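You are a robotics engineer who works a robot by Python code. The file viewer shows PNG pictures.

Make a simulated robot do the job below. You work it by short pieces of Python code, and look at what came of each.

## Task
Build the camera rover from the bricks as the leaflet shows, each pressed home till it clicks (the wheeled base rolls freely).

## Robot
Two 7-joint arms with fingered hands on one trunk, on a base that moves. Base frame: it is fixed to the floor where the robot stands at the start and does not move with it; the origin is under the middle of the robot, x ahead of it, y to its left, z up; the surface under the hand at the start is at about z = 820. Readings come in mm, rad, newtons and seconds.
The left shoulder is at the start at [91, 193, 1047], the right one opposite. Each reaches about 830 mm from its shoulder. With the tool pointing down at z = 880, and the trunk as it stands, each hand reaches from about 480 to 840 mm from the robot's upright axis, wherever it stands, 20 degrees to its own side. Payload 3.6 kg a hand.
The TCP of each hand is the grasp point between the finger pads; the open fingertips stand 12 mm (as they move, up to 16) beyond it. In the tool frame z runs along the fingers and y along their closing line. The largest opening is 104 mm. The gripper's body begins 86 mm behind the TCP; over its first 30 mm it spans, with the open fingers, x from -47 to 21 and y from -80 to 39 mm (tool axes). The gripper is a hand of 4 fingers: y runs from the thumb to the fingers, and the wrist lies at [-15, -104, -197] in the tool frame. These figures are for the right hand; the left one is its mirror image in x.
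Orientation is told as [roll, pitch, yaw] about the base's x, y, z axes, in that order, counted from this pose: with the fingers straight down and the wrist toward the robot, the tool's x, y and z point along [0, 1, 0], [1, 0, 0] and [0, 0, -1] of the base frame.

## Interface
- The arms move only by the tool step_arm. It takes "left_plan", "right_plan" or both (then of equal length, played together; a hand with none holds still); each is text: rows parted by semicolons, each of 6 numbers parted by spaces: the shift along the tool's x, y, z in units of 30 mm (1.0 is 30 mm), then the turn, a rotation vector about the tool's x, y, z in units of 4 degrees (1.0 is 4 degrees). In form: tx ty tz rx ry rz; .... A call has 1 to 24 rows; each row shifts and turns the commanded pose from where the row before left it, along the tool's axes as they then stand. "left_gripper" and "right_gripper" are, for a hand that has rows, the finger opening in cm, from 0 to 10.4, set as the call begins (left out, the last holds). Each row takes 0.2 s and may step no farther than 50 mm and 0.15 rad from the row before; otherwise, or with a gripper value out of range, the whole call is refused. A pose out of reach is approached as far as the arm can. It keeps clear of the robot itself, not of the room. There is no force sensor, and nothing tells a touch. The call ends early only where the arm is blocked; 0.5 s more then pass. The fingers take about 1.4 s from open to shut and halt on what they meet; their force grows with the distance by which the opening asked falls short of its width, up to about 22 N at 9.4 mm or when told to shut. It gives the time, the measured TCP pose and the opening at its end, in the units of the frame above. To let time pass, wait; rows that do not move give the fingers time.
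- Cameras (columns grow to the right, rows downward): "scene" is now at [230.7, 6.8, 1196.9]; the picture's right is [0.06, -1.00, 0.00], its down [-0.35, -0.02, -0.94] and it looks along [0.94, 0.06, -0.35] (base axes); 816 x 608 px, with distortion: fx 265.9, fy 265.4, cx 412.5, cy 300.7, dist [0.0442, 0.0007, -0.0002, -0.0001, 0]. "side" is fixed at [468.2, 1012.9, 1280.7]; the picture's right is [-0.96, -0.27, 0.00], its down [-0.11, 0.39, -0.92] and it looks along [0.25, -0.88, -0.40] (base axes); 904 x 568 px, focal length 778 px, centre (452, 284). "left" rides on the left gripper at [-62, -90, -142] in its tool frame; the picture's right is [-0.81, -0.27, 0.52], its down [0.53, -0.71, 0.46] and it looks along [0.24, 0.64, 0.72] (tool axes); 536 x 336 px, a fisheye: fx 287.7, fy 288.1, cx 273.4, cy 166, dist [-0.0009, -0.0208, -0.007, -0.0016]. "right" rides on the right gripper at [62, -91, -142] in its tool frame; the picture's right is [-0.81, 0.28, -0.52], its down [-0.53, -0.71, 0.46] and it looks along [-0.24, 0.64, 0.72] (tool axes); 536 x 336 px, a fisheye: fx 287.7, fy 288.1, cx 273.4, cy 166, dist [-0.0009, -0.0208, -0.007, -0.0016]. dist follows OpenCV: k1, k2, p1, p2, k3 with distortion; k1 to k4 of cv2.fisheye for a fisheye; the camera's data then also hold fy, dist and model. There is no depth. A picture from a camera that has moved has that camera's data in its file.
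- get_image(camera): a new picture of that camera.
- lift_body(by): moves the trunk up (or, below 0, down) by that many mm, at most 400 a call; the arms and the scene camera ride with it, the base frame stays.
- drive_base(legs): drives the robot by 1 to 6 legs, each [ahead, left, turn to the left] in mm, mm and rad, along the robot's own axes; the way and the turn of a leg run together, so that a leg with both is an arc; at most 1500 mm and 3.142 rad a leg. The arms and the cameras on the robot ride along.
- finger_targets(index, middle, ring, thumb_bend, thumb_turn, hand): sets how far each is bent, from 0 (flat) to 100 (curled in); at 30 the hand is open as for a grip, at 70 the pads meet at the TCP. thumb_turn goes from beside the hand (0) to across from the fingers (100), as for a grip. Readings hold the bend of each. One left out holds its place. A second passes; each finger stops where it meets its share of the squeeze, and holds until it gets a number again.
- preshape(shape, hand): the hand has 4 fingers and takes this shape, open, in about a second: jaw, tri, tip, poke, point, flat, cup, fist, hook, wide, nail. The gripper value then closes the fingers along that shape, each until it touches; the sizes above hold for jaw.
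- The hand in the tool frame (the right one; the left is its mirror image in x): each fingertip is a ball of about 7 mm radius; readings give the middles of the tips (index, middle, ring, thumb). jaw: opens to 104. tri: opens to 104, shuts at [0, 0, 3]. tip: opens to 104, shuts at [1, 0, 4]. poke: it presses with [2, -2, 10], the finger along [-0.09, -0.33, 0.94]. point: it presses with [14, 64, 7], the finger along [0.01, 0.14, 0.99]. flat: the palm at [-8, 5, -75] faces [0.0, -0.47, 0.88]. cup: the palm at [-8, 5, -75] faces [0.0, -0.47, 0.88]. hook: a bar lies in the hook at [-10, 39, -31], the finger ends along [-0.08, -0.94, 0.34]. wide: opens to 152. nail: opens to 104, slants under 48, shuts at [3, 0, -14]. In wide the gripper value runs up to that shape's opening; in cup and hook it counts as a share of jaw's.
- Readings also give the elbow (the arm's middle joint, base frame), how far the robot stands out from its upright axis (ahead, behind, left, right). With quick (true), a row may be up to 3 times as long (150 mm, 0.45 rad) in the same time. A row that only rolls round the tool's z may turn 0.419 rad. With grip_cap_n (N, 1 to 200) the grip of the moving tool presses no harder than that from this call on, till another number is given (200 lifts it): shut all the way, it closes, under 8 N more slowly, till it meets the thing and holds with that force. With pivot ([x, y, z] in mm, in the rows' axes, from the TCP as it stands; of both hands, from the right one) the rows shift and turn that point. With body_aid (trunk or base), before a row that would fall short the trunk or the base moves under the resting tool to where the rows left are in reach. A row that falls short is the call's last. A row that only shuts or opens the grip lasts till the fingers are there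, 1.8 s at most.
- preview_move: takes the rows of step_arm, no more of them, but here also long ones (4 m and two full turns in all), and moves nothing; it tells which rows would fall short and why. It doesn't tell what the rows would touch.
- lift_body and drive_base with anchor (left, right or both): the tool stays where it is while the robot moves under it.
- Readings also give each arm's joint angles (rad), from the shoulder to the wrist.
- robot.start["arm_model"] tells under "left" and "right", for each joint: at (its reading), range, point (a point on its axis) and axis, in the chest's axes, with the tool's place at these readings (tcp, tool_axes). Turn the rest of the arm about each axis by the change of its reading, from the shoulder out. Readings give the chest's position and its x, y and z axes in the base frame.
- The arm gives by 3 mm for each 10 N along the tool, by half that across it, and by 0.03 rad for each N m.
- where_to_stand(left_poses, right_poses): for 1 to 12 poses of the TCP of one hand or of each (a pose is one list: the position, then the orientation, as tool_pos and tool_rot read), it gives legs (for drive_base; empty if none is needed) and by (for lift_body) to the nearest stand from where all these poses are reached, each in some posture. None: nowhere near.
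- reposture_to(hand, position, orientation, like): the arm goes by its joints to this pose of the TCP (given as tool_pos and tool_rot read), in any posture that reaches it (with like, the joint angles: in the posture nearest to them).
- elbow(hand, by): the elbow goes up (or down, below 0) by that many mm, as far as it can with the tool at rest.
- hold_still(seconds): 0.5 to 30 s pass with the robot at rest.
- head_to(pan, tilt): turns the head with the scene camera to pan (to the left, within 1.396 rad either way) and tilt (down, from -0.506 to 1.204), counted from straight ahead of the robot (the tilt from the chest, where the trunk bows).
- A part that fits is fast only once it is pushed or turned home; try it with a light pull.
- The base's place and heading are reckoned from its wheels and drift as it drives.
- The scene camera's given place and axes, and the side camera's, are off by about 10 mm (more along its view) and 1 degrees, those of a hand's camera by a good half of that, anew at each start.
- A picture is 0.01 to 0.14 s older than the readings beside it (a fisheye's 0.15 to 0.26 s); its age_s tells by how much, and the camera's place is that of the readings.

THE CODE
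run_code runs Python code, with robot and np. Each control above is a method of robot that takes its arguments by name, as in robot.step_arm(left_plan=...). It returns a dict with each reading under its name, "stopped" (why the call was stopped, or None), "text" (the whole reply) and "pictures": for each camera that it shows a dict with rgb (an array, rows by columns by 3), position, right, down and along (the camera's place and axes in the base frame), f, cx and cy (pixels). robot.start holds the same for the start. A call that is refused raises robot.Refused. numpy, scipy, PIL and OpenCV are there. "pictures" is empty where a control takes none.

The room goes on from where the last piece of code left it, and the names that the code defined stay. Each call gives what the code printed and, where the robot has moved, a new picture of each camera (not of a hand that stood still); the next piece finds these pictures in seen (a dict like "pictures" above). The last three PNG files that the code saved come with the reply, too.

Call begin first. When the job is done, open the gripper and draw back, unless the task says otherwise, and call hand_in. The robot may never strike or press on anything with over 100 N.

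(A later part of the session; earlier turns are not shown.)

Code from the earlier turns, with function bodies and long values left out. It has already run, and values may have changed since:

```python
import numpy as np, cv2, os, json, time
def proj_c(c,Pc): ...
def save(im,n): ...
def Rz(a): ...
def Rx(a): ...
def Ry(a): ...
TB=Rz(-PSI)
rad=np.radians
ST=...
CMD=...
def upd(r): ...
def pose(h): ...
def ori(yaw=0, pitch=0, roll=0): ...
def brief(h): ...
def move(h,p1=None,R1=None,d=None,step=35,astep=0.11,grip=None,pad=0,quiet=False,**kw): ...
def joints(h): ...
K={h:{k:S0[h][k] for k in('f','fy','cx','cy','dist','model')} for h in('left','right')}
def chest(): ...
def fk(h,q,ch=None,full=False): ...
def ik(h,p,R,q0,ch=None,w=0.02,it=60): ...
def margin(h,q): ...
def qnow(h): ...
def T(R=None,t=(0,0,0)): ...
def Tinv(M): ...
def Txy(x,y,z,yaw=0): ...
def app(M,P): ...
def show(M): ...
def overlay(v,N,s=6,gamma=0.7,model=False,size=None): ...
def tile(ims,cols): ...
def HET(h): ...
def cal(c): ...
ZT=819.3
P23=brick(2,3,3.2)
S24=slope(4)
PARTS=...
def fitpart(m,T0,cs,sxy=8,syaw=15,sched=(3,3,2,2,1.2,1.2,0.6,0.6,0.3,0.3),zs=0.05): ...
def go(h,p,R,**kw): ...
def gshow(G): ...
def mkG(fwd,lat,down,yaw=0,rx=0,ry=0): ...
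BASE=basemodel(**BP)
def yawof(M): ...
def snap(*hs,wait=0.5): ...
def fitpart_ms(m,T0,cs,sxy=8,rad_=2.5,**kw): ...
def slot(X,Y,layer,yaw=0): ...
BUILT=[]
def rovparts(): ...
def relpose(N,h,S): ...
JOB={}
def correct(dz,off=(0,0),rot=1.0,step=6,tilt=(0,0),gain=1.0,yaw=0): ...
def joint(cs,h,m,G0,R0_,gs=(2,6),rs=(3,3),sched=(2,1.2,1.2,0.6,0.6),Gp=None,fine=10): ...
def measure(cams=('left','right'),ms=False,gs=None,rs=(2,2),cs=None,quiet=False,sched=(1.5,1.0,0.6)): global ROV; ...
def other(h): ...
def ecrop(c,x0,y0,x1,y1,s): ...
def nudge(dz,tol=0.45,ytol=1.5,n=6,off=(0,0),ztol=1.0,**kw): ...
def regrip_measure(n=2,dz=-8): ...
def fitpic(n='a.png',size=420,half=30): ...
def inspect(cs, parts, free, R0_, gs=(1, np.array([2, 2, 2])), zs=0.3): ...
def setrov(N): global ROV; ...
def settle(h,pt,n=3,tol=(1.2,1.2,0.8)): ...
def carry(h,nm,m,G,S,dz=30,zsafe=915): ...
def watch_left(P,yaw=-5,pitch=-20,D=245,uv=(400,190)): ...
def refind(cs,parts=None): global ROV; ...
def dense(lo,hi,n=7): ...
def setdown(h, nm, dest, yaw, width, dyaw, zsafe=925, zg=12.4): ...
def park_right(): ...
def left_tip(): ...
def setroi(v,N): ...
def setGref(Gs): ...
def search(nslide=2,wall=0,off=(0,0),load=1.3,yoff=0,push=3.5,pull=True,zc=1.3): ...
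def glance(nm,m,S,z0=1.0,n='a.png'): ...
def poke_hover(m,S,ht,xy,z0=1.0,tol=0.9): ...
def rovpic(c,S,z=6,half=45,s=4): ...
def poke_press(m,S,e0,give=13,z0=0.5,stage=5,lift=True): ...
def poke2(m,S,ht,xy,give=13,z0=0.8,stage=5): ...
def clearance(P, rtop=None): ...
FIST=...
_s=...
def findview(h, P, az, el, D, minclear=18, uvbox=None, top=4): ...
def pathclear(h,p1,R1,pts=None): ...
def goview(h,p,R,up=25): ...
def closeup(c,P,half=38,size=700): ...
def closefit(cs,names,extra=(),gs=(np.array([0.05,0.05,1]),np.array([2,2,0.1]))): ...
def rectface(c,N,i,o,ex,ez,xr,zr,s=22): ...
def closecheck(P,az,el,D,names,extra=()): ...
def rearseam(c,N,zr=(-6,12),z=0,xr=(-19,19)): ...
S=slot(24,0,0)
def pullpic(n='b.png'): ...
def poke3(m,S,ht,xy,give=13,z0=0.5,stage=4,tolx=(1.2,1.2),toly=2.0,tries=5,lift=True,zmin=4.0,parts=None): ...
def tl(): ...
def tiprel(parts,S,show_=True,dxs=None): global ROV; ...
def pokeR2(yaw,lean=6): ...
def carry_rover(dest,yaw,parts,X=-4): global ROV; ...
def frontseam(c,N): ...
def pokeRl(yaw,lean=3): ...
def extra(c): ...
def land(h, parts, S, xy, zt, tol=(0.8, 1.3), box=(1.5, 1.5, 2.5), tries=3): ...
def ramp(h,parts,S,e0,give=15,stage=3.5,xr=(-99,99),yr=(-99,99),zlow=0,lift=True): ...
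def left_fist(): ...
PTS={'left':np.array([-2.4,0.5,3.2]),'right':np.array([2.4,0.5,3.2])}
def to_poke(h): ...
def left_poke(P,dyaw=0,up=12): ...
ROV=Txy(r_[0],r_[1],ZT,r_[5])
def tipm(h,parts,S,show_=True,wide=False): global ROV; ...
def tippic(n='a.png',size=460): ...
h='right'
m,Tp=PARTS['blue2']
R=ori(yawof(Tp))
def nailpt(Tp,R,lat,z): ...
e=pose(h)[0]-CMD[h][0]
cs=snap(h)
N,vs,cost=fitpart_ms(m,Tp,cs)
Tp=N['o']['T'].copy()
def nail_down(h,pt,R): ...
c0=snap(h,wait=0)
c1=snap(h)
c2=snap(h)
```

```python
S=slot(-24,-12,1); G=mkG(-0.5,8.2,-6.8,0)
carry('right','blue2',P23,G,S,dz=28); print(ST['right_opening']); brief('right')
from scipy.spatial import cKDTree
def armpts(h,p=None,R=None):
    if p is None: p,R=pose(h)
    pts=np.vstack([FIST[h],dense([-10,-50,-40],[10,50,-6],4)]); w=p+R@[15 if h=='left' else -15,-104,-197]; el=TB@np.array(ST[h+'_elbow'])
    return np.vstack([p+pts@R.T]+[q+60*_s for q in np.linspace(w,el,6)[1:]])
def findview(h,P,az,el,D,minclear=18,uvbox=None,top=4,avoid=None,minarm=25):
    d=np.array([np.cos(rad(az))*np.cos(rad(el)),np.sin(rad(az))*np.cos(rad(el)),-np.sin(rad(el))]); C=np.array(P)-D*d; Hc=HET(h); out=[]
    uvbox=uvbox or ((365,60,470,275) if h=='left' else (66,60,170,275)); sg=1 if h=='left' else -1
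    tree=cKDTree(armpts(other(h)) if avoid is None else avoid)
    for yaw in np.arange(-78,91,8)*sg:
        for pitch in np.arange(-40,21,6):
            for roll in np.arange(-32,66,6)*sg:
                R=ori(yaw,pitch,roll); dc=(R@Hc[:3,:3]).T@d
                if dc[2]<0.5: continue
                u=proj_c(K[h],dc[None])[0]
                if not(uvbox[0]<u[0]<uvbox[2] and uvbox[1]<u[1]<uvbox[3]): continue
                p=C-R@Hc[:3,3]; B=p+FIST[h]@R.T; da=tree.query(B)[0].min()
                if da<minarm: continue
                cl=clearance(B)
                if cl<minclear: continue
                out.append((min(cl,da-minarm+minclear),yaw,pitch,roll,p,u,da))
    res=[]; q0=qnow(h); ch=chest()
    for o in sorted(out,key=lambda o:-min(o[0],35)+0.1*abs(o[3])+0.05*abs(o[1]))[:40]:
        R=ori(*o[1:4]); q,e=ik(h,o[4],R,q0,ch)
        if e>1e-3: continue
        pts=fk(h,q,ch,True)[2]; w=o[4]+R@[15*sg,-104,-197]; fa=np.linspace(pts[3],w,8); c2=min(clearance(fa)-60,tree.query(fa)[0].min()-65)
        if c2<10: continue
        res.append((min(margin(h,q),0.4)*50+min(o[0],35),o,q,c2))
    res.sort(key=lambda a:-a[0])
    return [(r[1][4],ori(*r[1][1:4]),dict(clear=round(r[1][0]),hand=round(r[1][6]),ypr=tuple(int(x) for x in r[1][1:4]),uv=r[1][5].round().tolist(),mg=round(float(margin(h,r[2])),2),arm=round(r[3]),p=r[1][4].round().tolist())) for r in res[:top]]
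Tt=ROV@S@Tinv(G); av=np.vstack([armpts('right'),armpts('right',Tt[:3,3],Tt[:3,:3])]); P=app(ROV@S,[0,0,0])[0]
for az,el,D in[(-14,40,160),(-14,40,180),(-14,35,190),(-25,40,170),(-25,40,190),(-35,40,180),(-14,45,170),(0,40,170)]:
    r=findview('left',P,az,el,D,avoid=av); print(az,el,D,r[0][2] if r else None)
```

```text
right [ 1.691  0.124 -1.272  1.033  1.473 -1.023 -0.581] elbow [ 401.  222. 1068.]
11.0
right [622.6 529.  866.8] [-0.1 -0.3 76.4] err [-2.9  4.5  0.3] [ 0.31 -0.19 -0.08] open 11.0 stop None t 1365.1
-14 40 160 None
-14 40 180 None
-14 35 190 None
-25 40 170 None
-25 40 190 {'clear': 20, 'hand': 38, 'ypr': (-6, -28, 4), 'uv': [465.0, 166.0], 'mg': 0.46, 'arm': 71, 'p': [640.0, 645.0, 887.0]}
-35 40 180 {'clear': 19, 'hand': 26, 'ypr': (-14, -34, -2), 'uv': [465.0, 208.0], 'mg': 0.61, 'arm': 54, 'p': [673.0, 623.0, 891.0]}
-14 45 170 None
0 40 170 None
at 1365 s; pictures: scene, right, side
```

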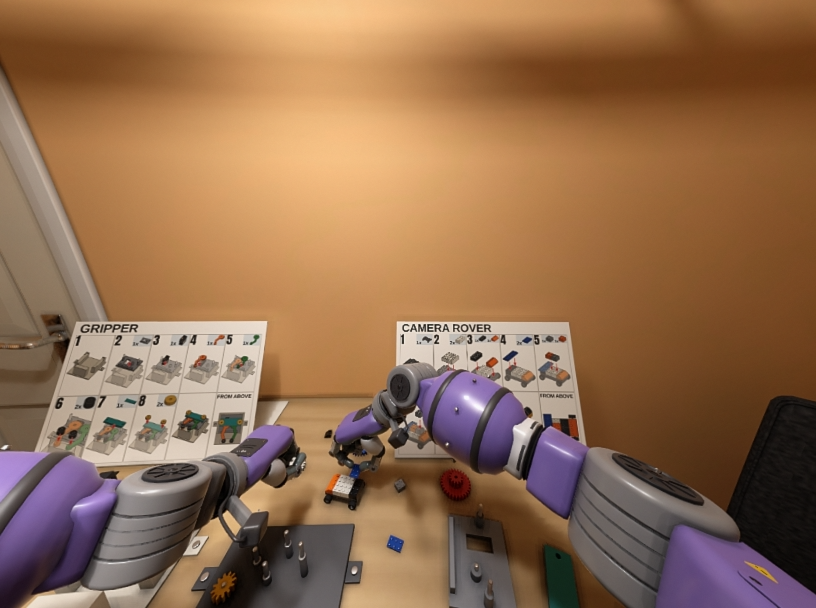

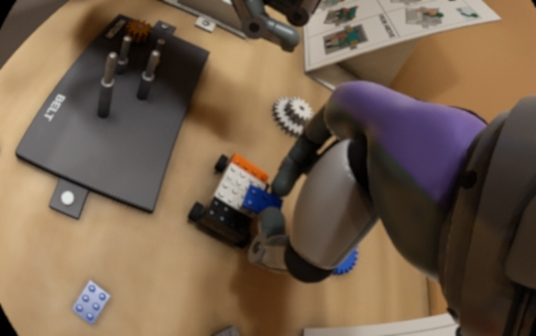

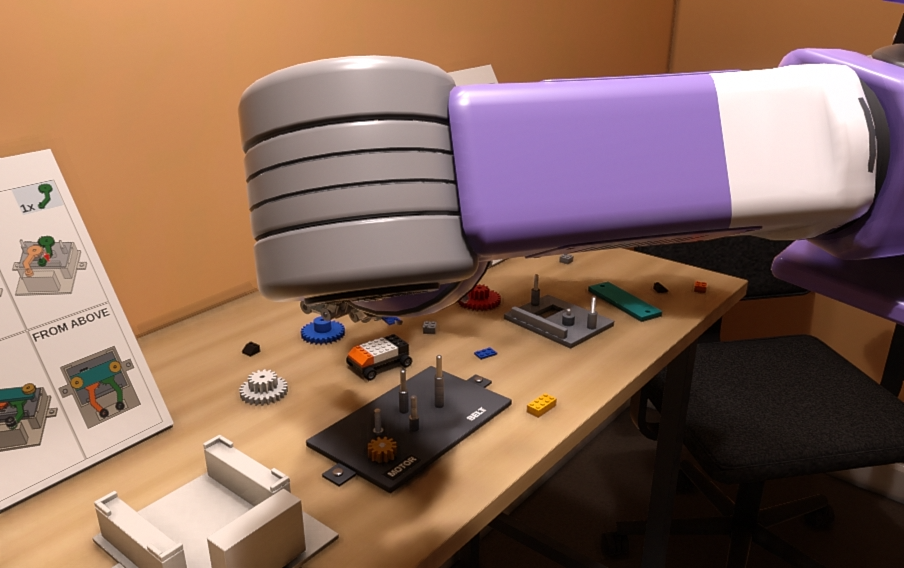

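```python
p,R,info=findview('left',P,-25,40,190,avoid=av)[0]
goview('left',p,R)
regrip_measure(3,-6); fitpic()
```

```text
rel [ 3.8   3.26 25.98 -7.2  -2.53  2.97] G [ 0.47  7.74  3.1  -7.14 -2.27  3.09] rov [611.66 553.73  76.66] e [-2.6  5.3  1.7] cost [1.42, 0.9]
rel [ 2.84  3.05 19.14 -7.06 -2.63  3.19] G [ 0.68  7.53  2.92 -6.98 -2.35  3.35] rov [611.49 553.67  76.69] e [-3.   4.1  1. ] cost [1.46, 0.9]
rel [ 2.71  3.49 13.16 -7.46 -0.43  2.25] G [ 0.47  7.97  3.54 -7.41 -0.14  2.38] rov [611.63 553.07  76.65] e [-2.9  3.6  0.4] cost [1.52, 0.97]
Gref [ 0.54  7.75  3.19 -7.17 -1.59  2.94]
at 1370 s; pictures: scene, right, left, side, a.png
```

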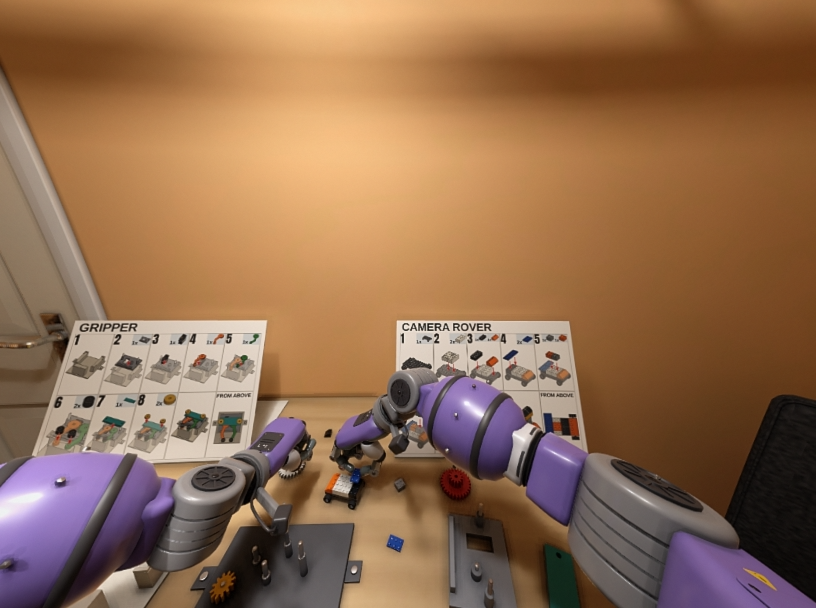

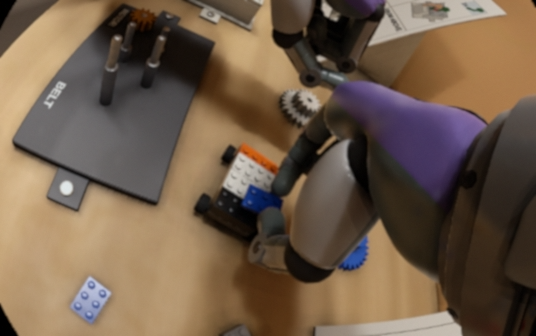

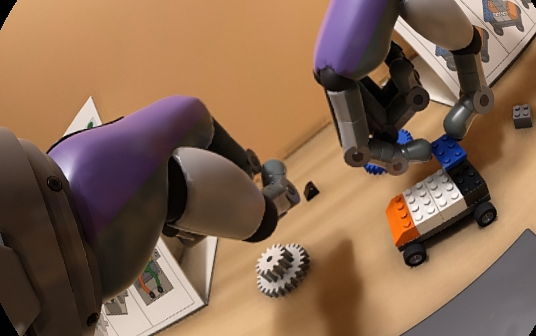

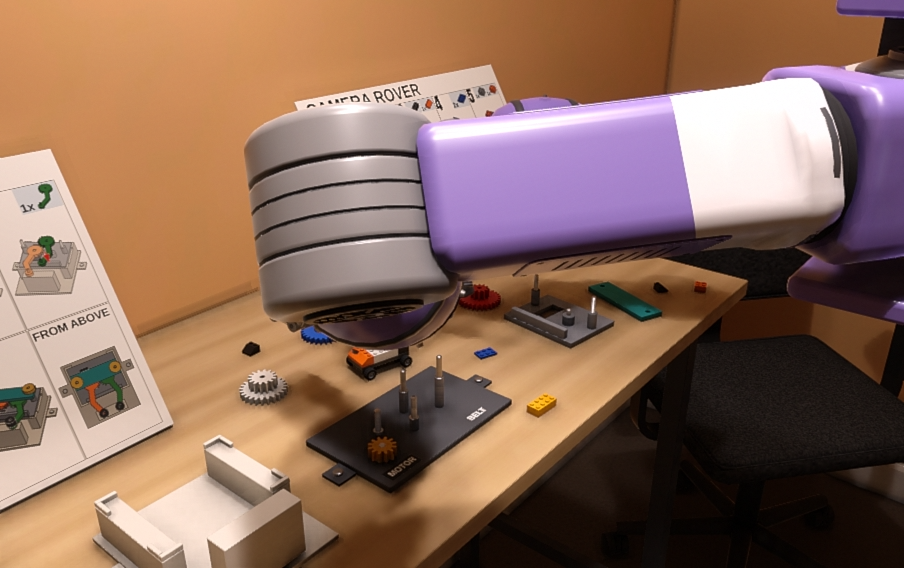

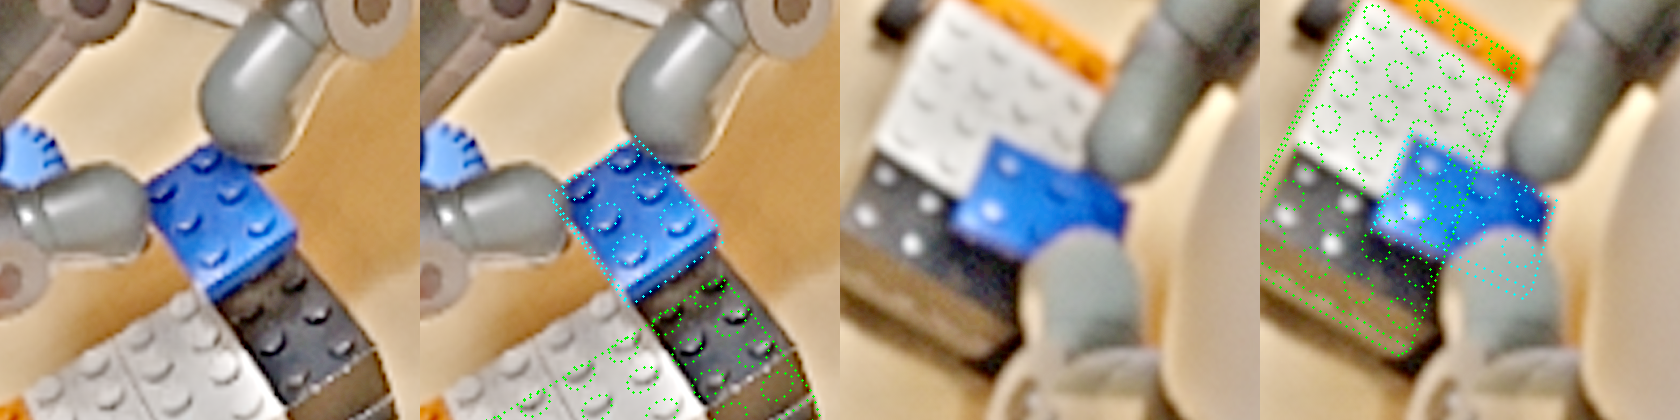

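```python
correct(8,tilt=(-2,0)); measure(gs=(1.0,2.5)); setGref(JOB['Gs'][-2:])
correct(4.2,tilt=(-2,0),rot=0.7); measure(gs=(1.0,2.5)); setGref(JOB['Gs'][-3:])
ok=nudge(3.5,tol=0.4,ytol=1.3,n=6); print(ok); fitpic(half=22)
```

```text
rel [ 0.37  0.33  7.7  -2.37 -1.18  0.45] G [ 0.46  7.68  3.5  -7.82 -1.3   2.79] rov [611.39 553.44  76.57] e [-3.7  4.5  0.2] cost [1.43, 0.92]
Gref [ 0.46  7.82  3.52 -7.61 -0.72  2.59]
rel [-0.63 -0.95  4.65 -2.13 -0.59  0.37] G [ 0.36  7.65  3.65 -8.01 -1.42  2.7 ] rov [611.38 553.56  76.55] e [-3.   3.9  0.4] cost [1.39, 0.85]
Gref [ 0.43  7.77  3.56 -7.75 -0.95  2.62]
rel [ 0.05  0.36  3.73 -1.85 -0.48  0.8 ] G [ 0.47  7.49  3.5  -7.78 -1.15  3.15] rov [611.58 553.38  76.58] e [-3.4  4.   0.8] cost [1.45, 0.9]
True
at 1373 s; pictures: scene, right, side, a.png
```

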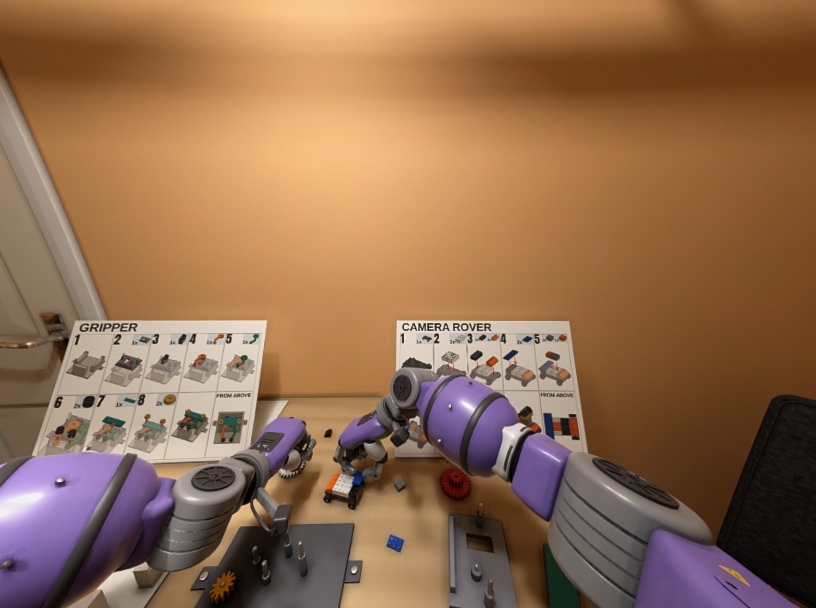

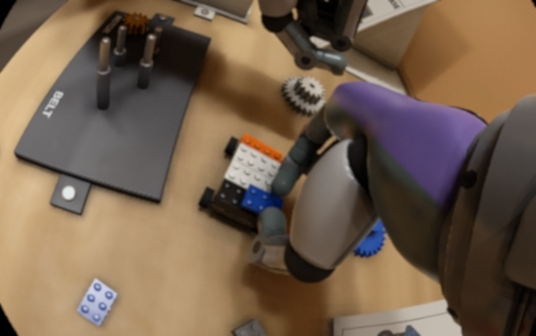

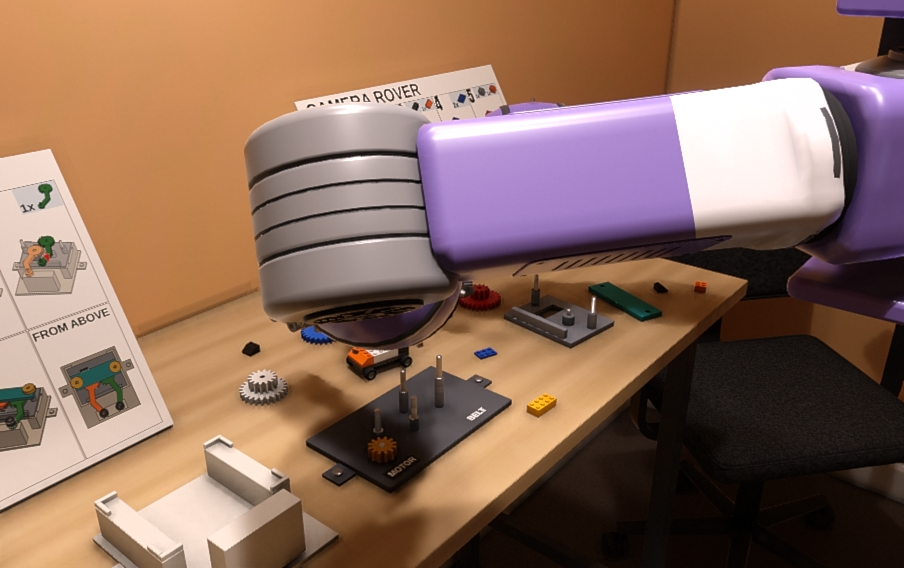

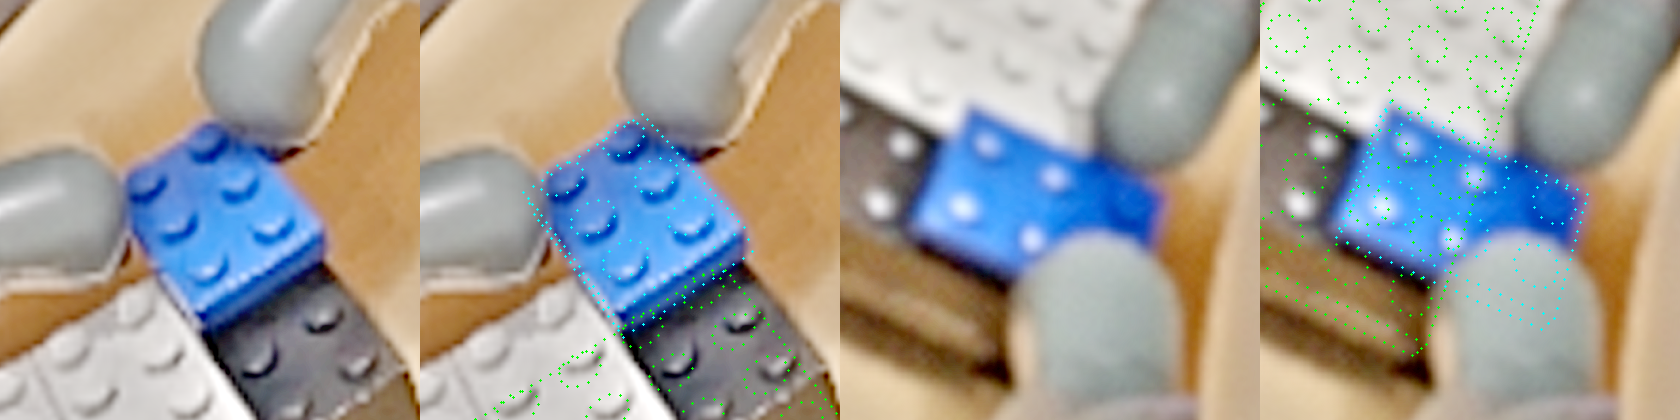

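```python
def mfree(**k):
    JOB['Gref']=JOB['G'].copy(); measure(gs=(0.8,3),quiet=True,**k); h=JOB['h']; s=show(JOB['rel'])
    print('  rel',s,'G',gshow(JOB['G']),'rov',show(ROV)[[0,1,5]],'give %.1f'%(JOB['N'][h]['T'][2,3]-CMD[h][0][2])); return s
for k in range(3):
    move('right',d=[0,0,-1.1],quiet=True); s=mfree()
    if s[2]<1.2: break
fitpic(half=22)
```

```text
rel [ 0.44 -0.6   2.72 -2.27 -2.64  1.98] G [ 0.32  7.66  3.79 -8.23 -3.28  4.54] rov [611.62 552.68  76.56] give 0.6
  rel [ 0.37 -0.56  1.7  -2.49 -2.85  1.81] G [ 0.3   7.62  3.75 -8.38 -3.51  4.36] rov [611.86 553.53  76.63] give 0.7
  rel [ 0.24 -0.51  1.04  2.58 -2.67  1.63] G [ 0.46  7.8   4.36 -3.31 -3.36  4.18] rov [612.55 553.88  76.62] give 0.6
at 1376 s; pictures: scene, right, side, a.png
```

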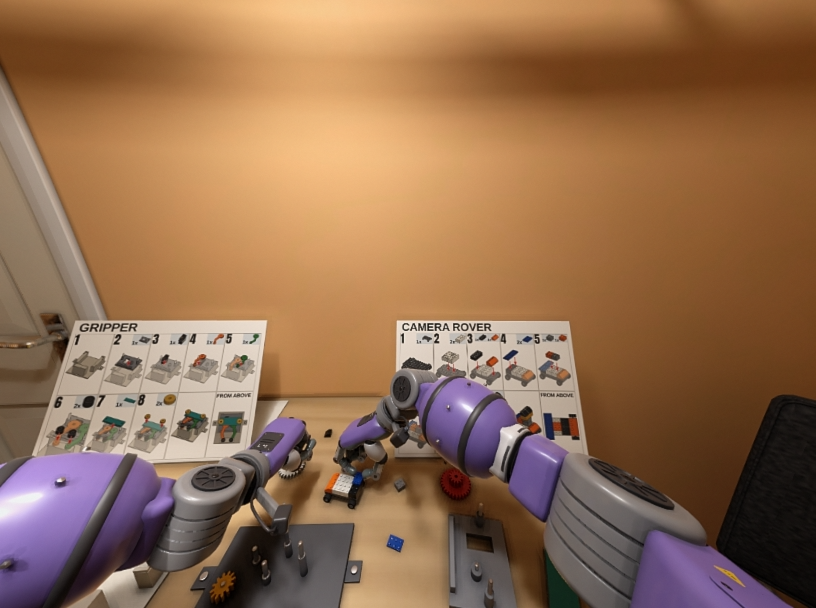

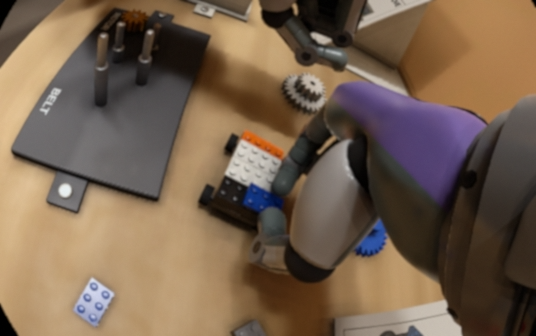

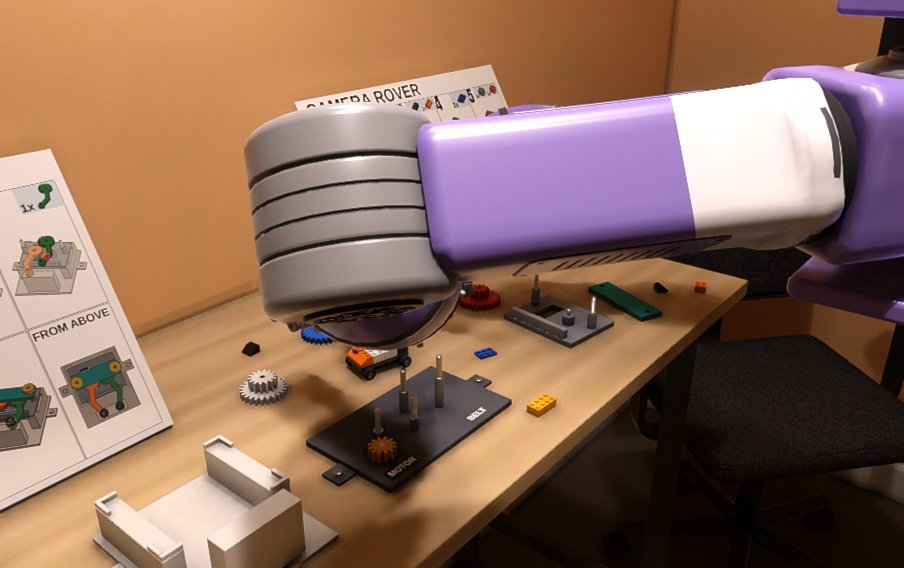

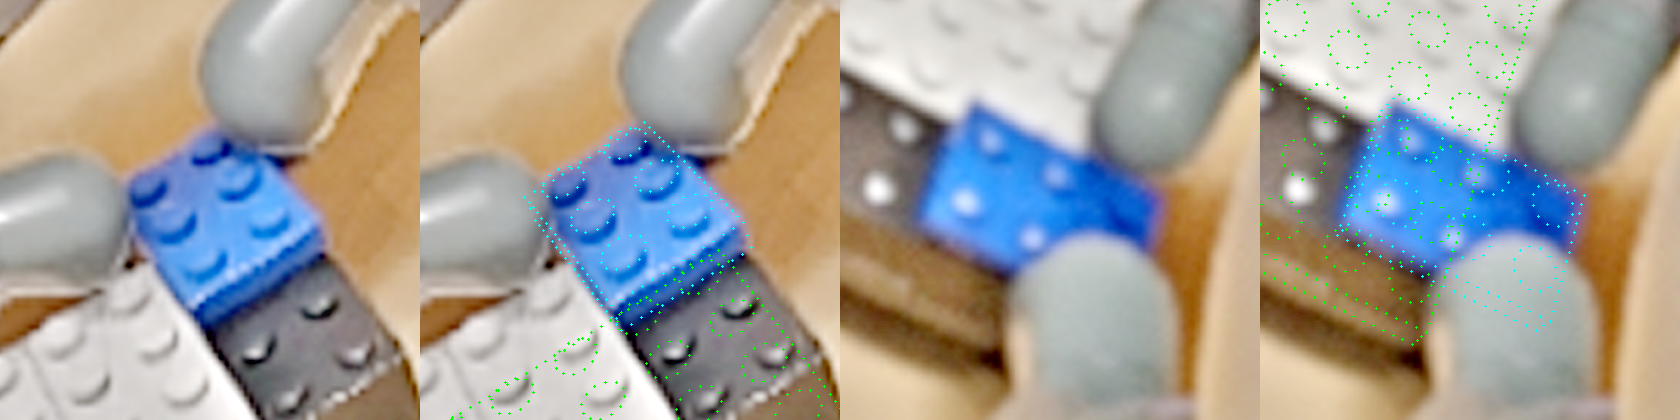

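```python
def wig2(dx,dy,dz=0,dyaw=0):
    h=JOB['h']; N=JOB['N']; arm=N[h]['T'][:3,3]-(N[h]['T']@N['g']['T'])[:3,3]; dR=Rz(rad(dyaw))
    move(h,d=(ROV@JOB['S'])[:3,:3]@[dx,dy,dz]+dR@arm-arm,R1=dR@CMD[h][1],quiet=True,step=10); return mfree()
s=wig2(0,0.8,0,-1.2)
fitpic(half=22)
```

```text
rel [ 0.24  0.17  0.28  3.07 -4.97 -0.81] G [ 0.18  8.35  4.97 -2.92 -5.68  2.49] rov [612.88 553.58  75.57] give -0.9
at 1377 s; pictures: scene, side, a.png
```

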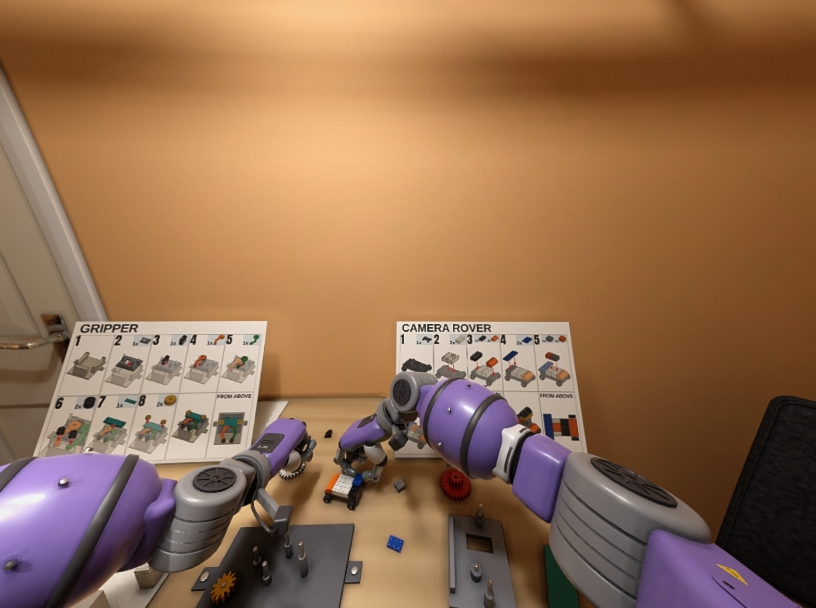

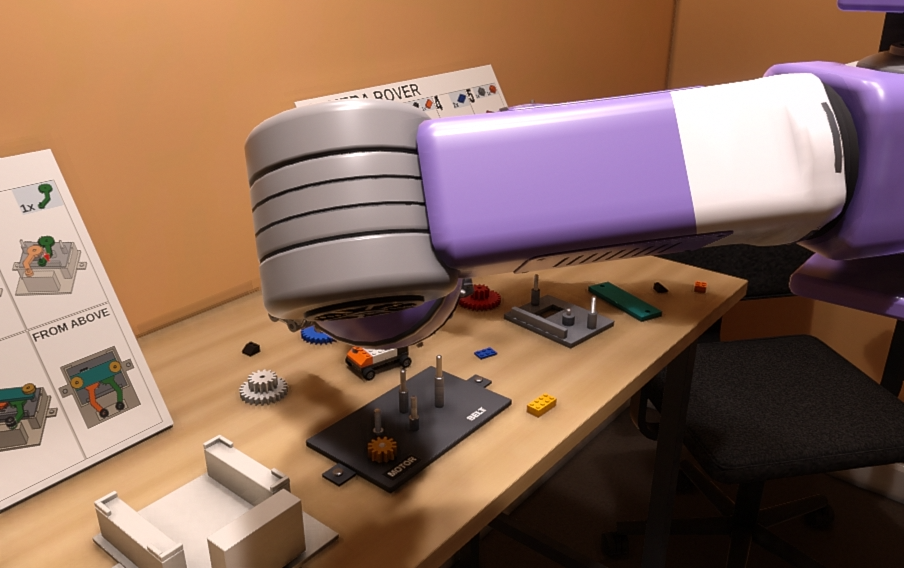

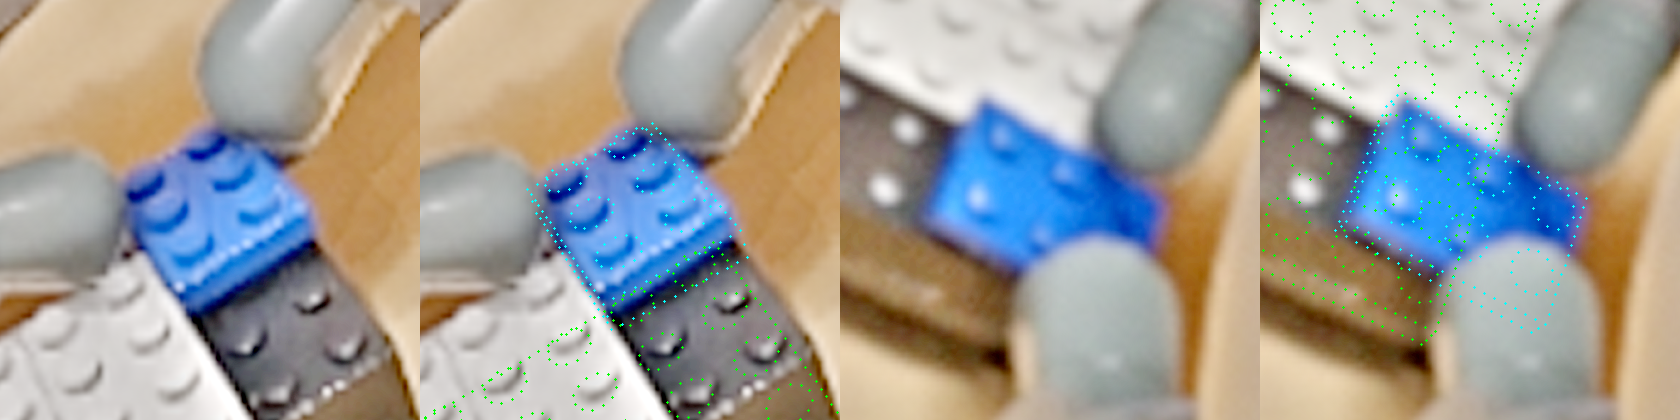

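```python
def mtilt(cs=None,rxs=(0,5,10,15),rys=(0,),quiet=False):
    global ROV
    h=JOB['h']; cs=cs or snap('left','right'); res=[]
    for rx in rxs:
        for ry in rys:
            G0=JOB['G']@T(Rx(rad(rx))@Ry(rad(ry))); N,vs,cost=joint(cs,h,JOB['m'],G0,ROV,(1.2,6),(2,2),sched=(2,1.5,1.0,1.0,0.6)); res.append((cost,N,vs))
            if not quiet: print('   ',rx,ry,show(relpose(N,h,JOB['S'])),round(cost,3))
    _,N,vs=min(res,key=lambda a:a[0]); ROV=N['rov']['T'].copy(); JOB['G']=N['g']['T'].copy(); JOB.update(N=N,vs=vs,cs=cs,rel=relpose(N,h,JOB['S'])); return show(JOB['rel'])
print(mtilt(JOB['cs'])); fitpic(half=22)
```

```text
0 0 [ 0.22  0.2   0.36  3.22 -5.01 -0.96] 1.167
    5 0 [ 0.22  0.21  0.37  3.43 -5.62 -1.  ] 1.163
    10 0 [ 0.24  0.15  0.33  4.17 -6.24 -1.13] 1.164
    15 0 [ 0.16 -0.43  0.94  8.56 -3.33  1.  ] 1.144
[ 0.16 -0.43  0.94  8.56 -3.33  1.  ]
at 1377 s; pictures: a.png
```

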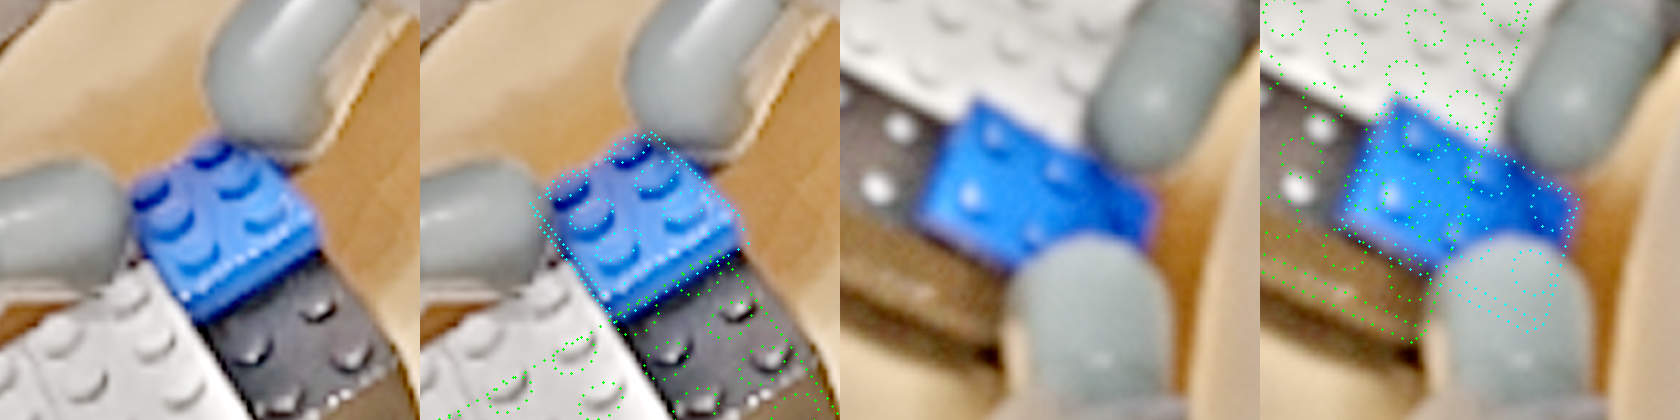

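```python
move('right',grip=25,pad=4,quiet=True,grip_cap_n=12); c1=snap('left'); print(ST['right_opening'])
move('right',d=[0,0,30],step=6,quiet=True); cs=snap('left','right')
def restfit(cs,nm,m,S,starts,parts=None):
    res=[]; parts=parts or BUILT
    N0,vs,cost=fitpart(BASE+[(mm,L) for _,mm,L in parts]+[(m,S@starts[0])],ROV,cs,sxy=4,syaw=4,sched=(3,2,2,1.2))
    for L in starts:
        N,vs=inspect(cs,parts+[(nm,m,S@L)],[nm],N0['o']['T'],gs=(1.5,np.array([6,6,4]))); res.append((np.mean([v.cost for v in vs]),L@N[nm]['T'],N,vs))
    res.sort(key=lambda a:a[0]); print([(round(float(r[0]),3),show(r[1]).tolist()) for r in res]); setrov(res[0][2]); return res[0][1:]
L,N,vs=restfit(cs,'blue2',P23,S,[Txy(0,0,1.2),Txy(0,0,1.2)@T(Rx(rad(10)))])
P=app(ROV@S,[0,0,2])[0]
save(tile([closeup(c1[0],P,22,420),closeup(cs[0],P,22,420),closeup(cs[1],P,22,420),overlay(vs[0],N,size=420)],4),'a.png')
```

```text
25.0
blue2 [-0.04 -0.32 -0.1   7.77 -0.39 -0.24] sd [0.06 0.13 0.11 0.3  0.51 0.28]
blue2 [-0.02 -0.3  -0.03 -2.21 -0.19 -0.27] sd [0.06 0.14 0.09 0.3  0.5  0.3 ]
[(1.023, [-0.04, -0.32, 1.1, 7.77, -0.39, -0.24]), (1.025, [-0.02, -0.29, 1.12, 7.79, -0.14, -0.3])]
at 1381 s; pictures: scene, right, side, a.png
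```

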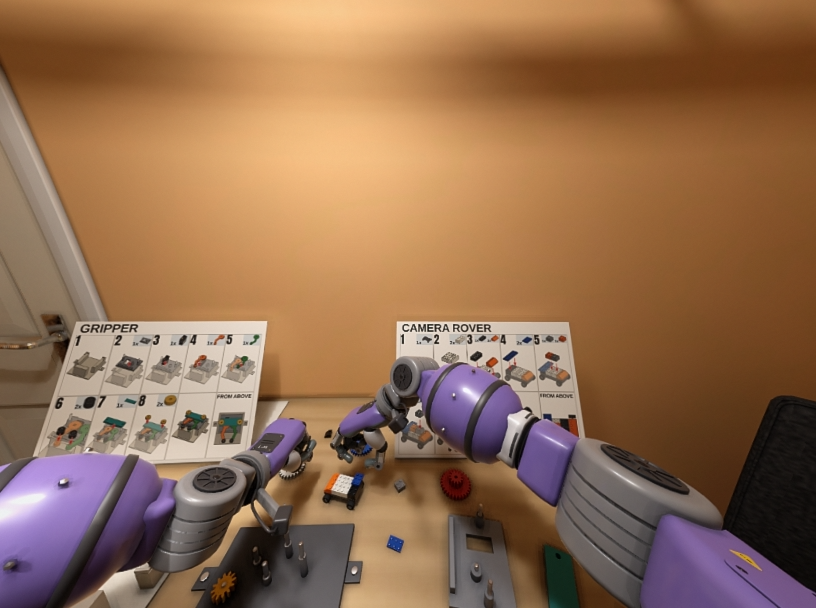

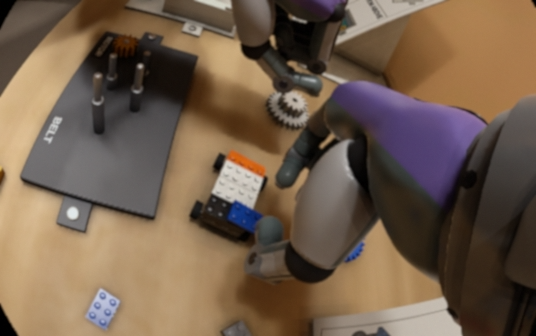

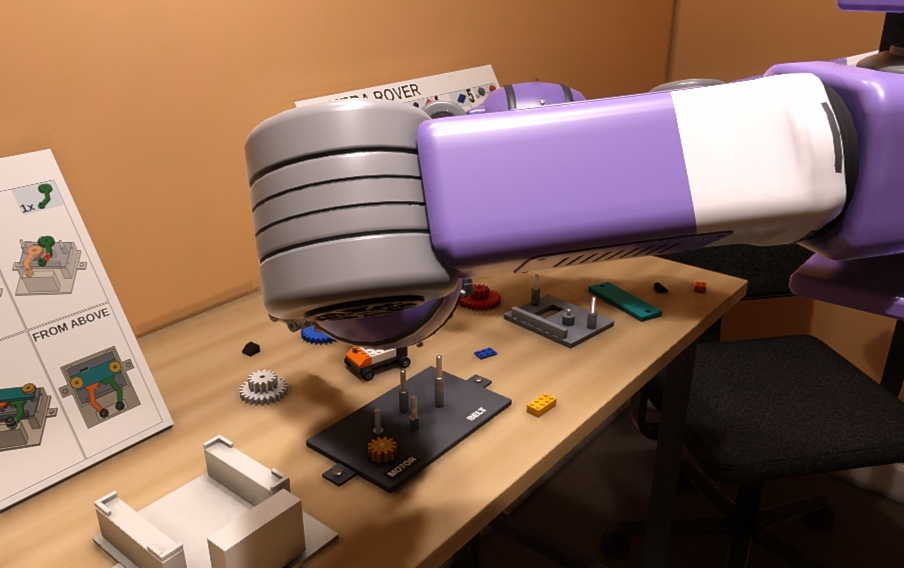

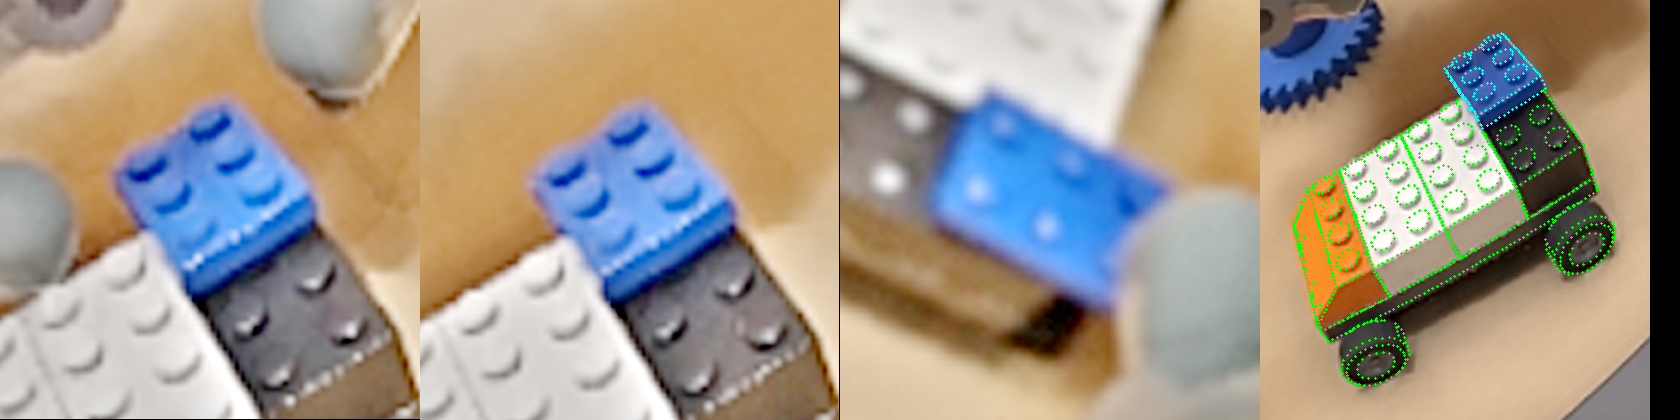

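```python
SL=S@L; parts=rovparts()+[(P23,SL)]
move('right',d=[0,0,30],step=10,quiet=True); go('right',[590,430,950],ori(65,-20),quiet=True); to_poke('right')
Sw=slot(8,0,0)
Rl=left_poke(app(ROV@Sw,[4,0,17])[0],dyaw=-15)
Rp=pokeR2(yawof(ROV),4); tw=app(ROV@S,[0.5,4,13])[0]; bk=ROV[:3,:3]@[-1,0,0]
go('right',tw+bk*30+[0,0,35]-Rp@PTS['right'],Rp,quiet=True); go('right',tw+bk*3+[0,0,14]-Rp@PTS['right'],Rp,step=10,quiet=True)
t=tipm('left',parts,Sw)[0]
el=land('left',parts,Sw,(7,0),9.6+7.3,tol=(1.5,2),box=(4,3,4))
ims=ramp('left',parts,Sw,el,give=5,stage=3,lift=False,zlow=13)
t=tipm('right',parts,S)[0]; tippic()
```

```text
right [2.  0.2 2.8] [  6.4  -2.8 -41.3] [71.0, 93.0, 95.0, 100.0, 100.0]
left [-2.5  1.4  3.4] [ -6.9  -3.3 -40.1] [71.0, 93.0, 95.0, 100.0, 99.0]
   tip [ 1.   1.5 27.6] rov [612.26 556.12  75.7 ] give -1.5 cost [1.39, 0.93] [-2.5, 1.4, 3.4]
  hover [ 6.3  0.2 19.2] touch [ 7.1 -1.  16.9] give 1.0 [-2.5, 1.4, 3.4]
   ~5 N tip [ 8.1 -0.8 15.6] rov [611.04 555.    74.1 ] cost 1.4 [-2.5, 1.4, 3.4]
   ~16 N tip [ 8.1 -0.9 15.7] rov [611.61 554.59  73.96] cost 1.4 [-2.0, 0.9, 2.5]
   tip [ 1.1  6.9 27.4] rov [611.55 554.41  73.94] give -1.0 cost [1.39, 0.96] [2.0, 0.2, 2.8]
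at 1406 s; pictures: scene, right, left, side, a.png
```

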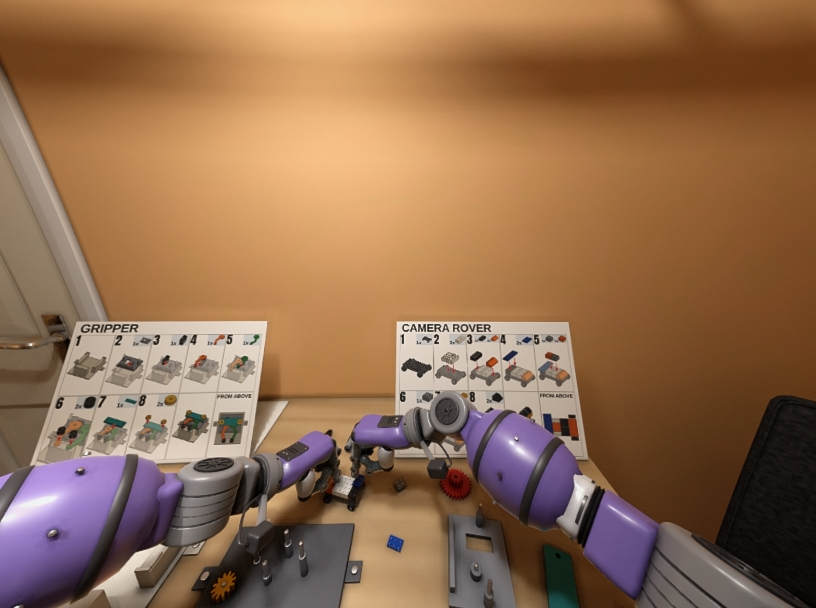

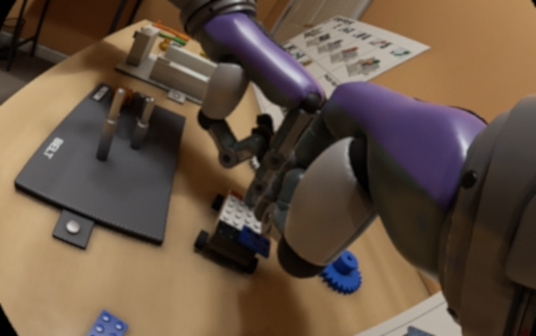

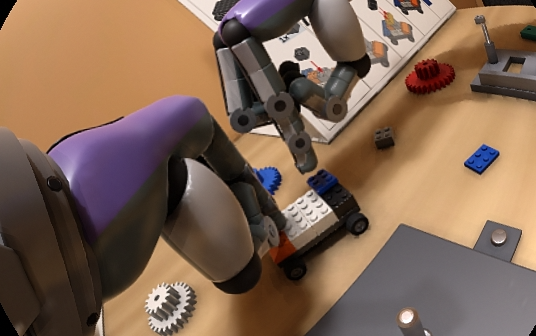

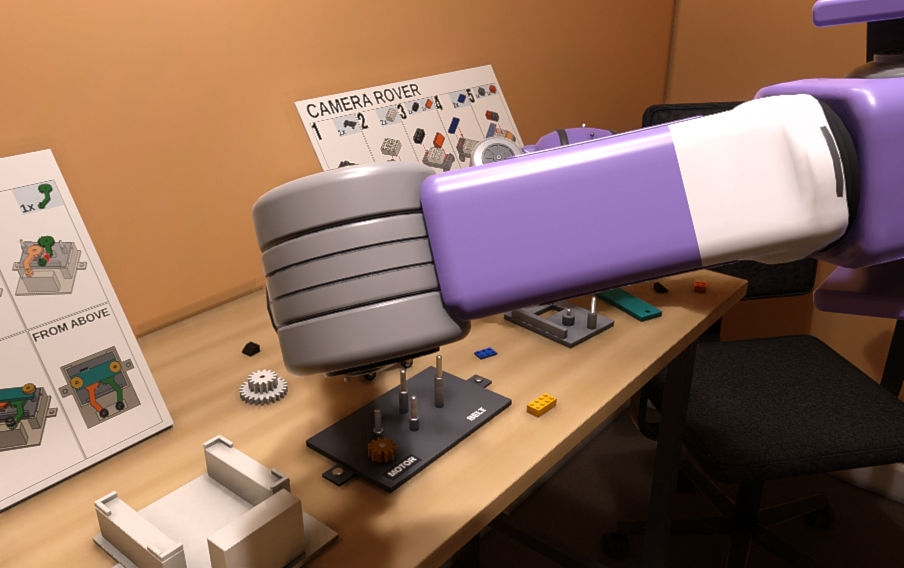

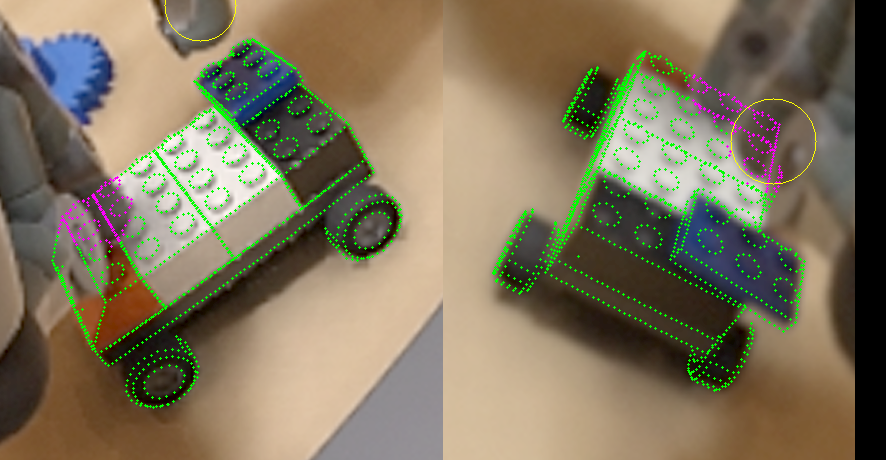

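```python
er=land('right',parts,S,(-0.8,4.5),3.2+1.7+7.2,tol=(0.9,1.0),box=(1.5,1.8,1.8))
parts=rovparts()+[(P23,S@Txy(0,0,0.4))]
ims=ramp('right',parts,S,er,give=13,stage=3,zlow=7,yr=(0.5,9),xr=(-5,6)); tippic(); save(tile(ims,2),'b.png')
```

```text
hover [-0.7  4.6 15. ] touch [-2.4  4.4 12.7] give 2.4 [3.0, 1.1, 2.8]
  hover [-0.1  4.1 14.3] touch [ 0.3  4.1 11.9] give 1.7 [2.2, -0.4, 2.6]
   ~14 N tip [-0.   5.  11.3] rov [610.62 553.82  73.93] cost 1.37 [2.2, -0.4, 2.6]
   ~17 N tip [0.1 5.1 9.8] rov [610.72 555.03  73.87] cost 1.37 [1.8, 0.5, 3.2]
   ~25 N tip [-0.3  4.9  9.3] rov [610.8  555.57  73.88] cost 1.36 [1.8, 0.5, 3.2]
   ~37 N tip [-1.3  5.3  9.1] rov [611.22 555.6   73.82] cost 1.39 [2.1, -0.1, 3.1]
   ~43 N tip [-0.2  5.1  9.3] rov [611.27 555.53  73.85] cost 1.33 [2.6, 1.6, 3.0]
at 1427 s; pictures: scene, right, side, a.png, b.png
```

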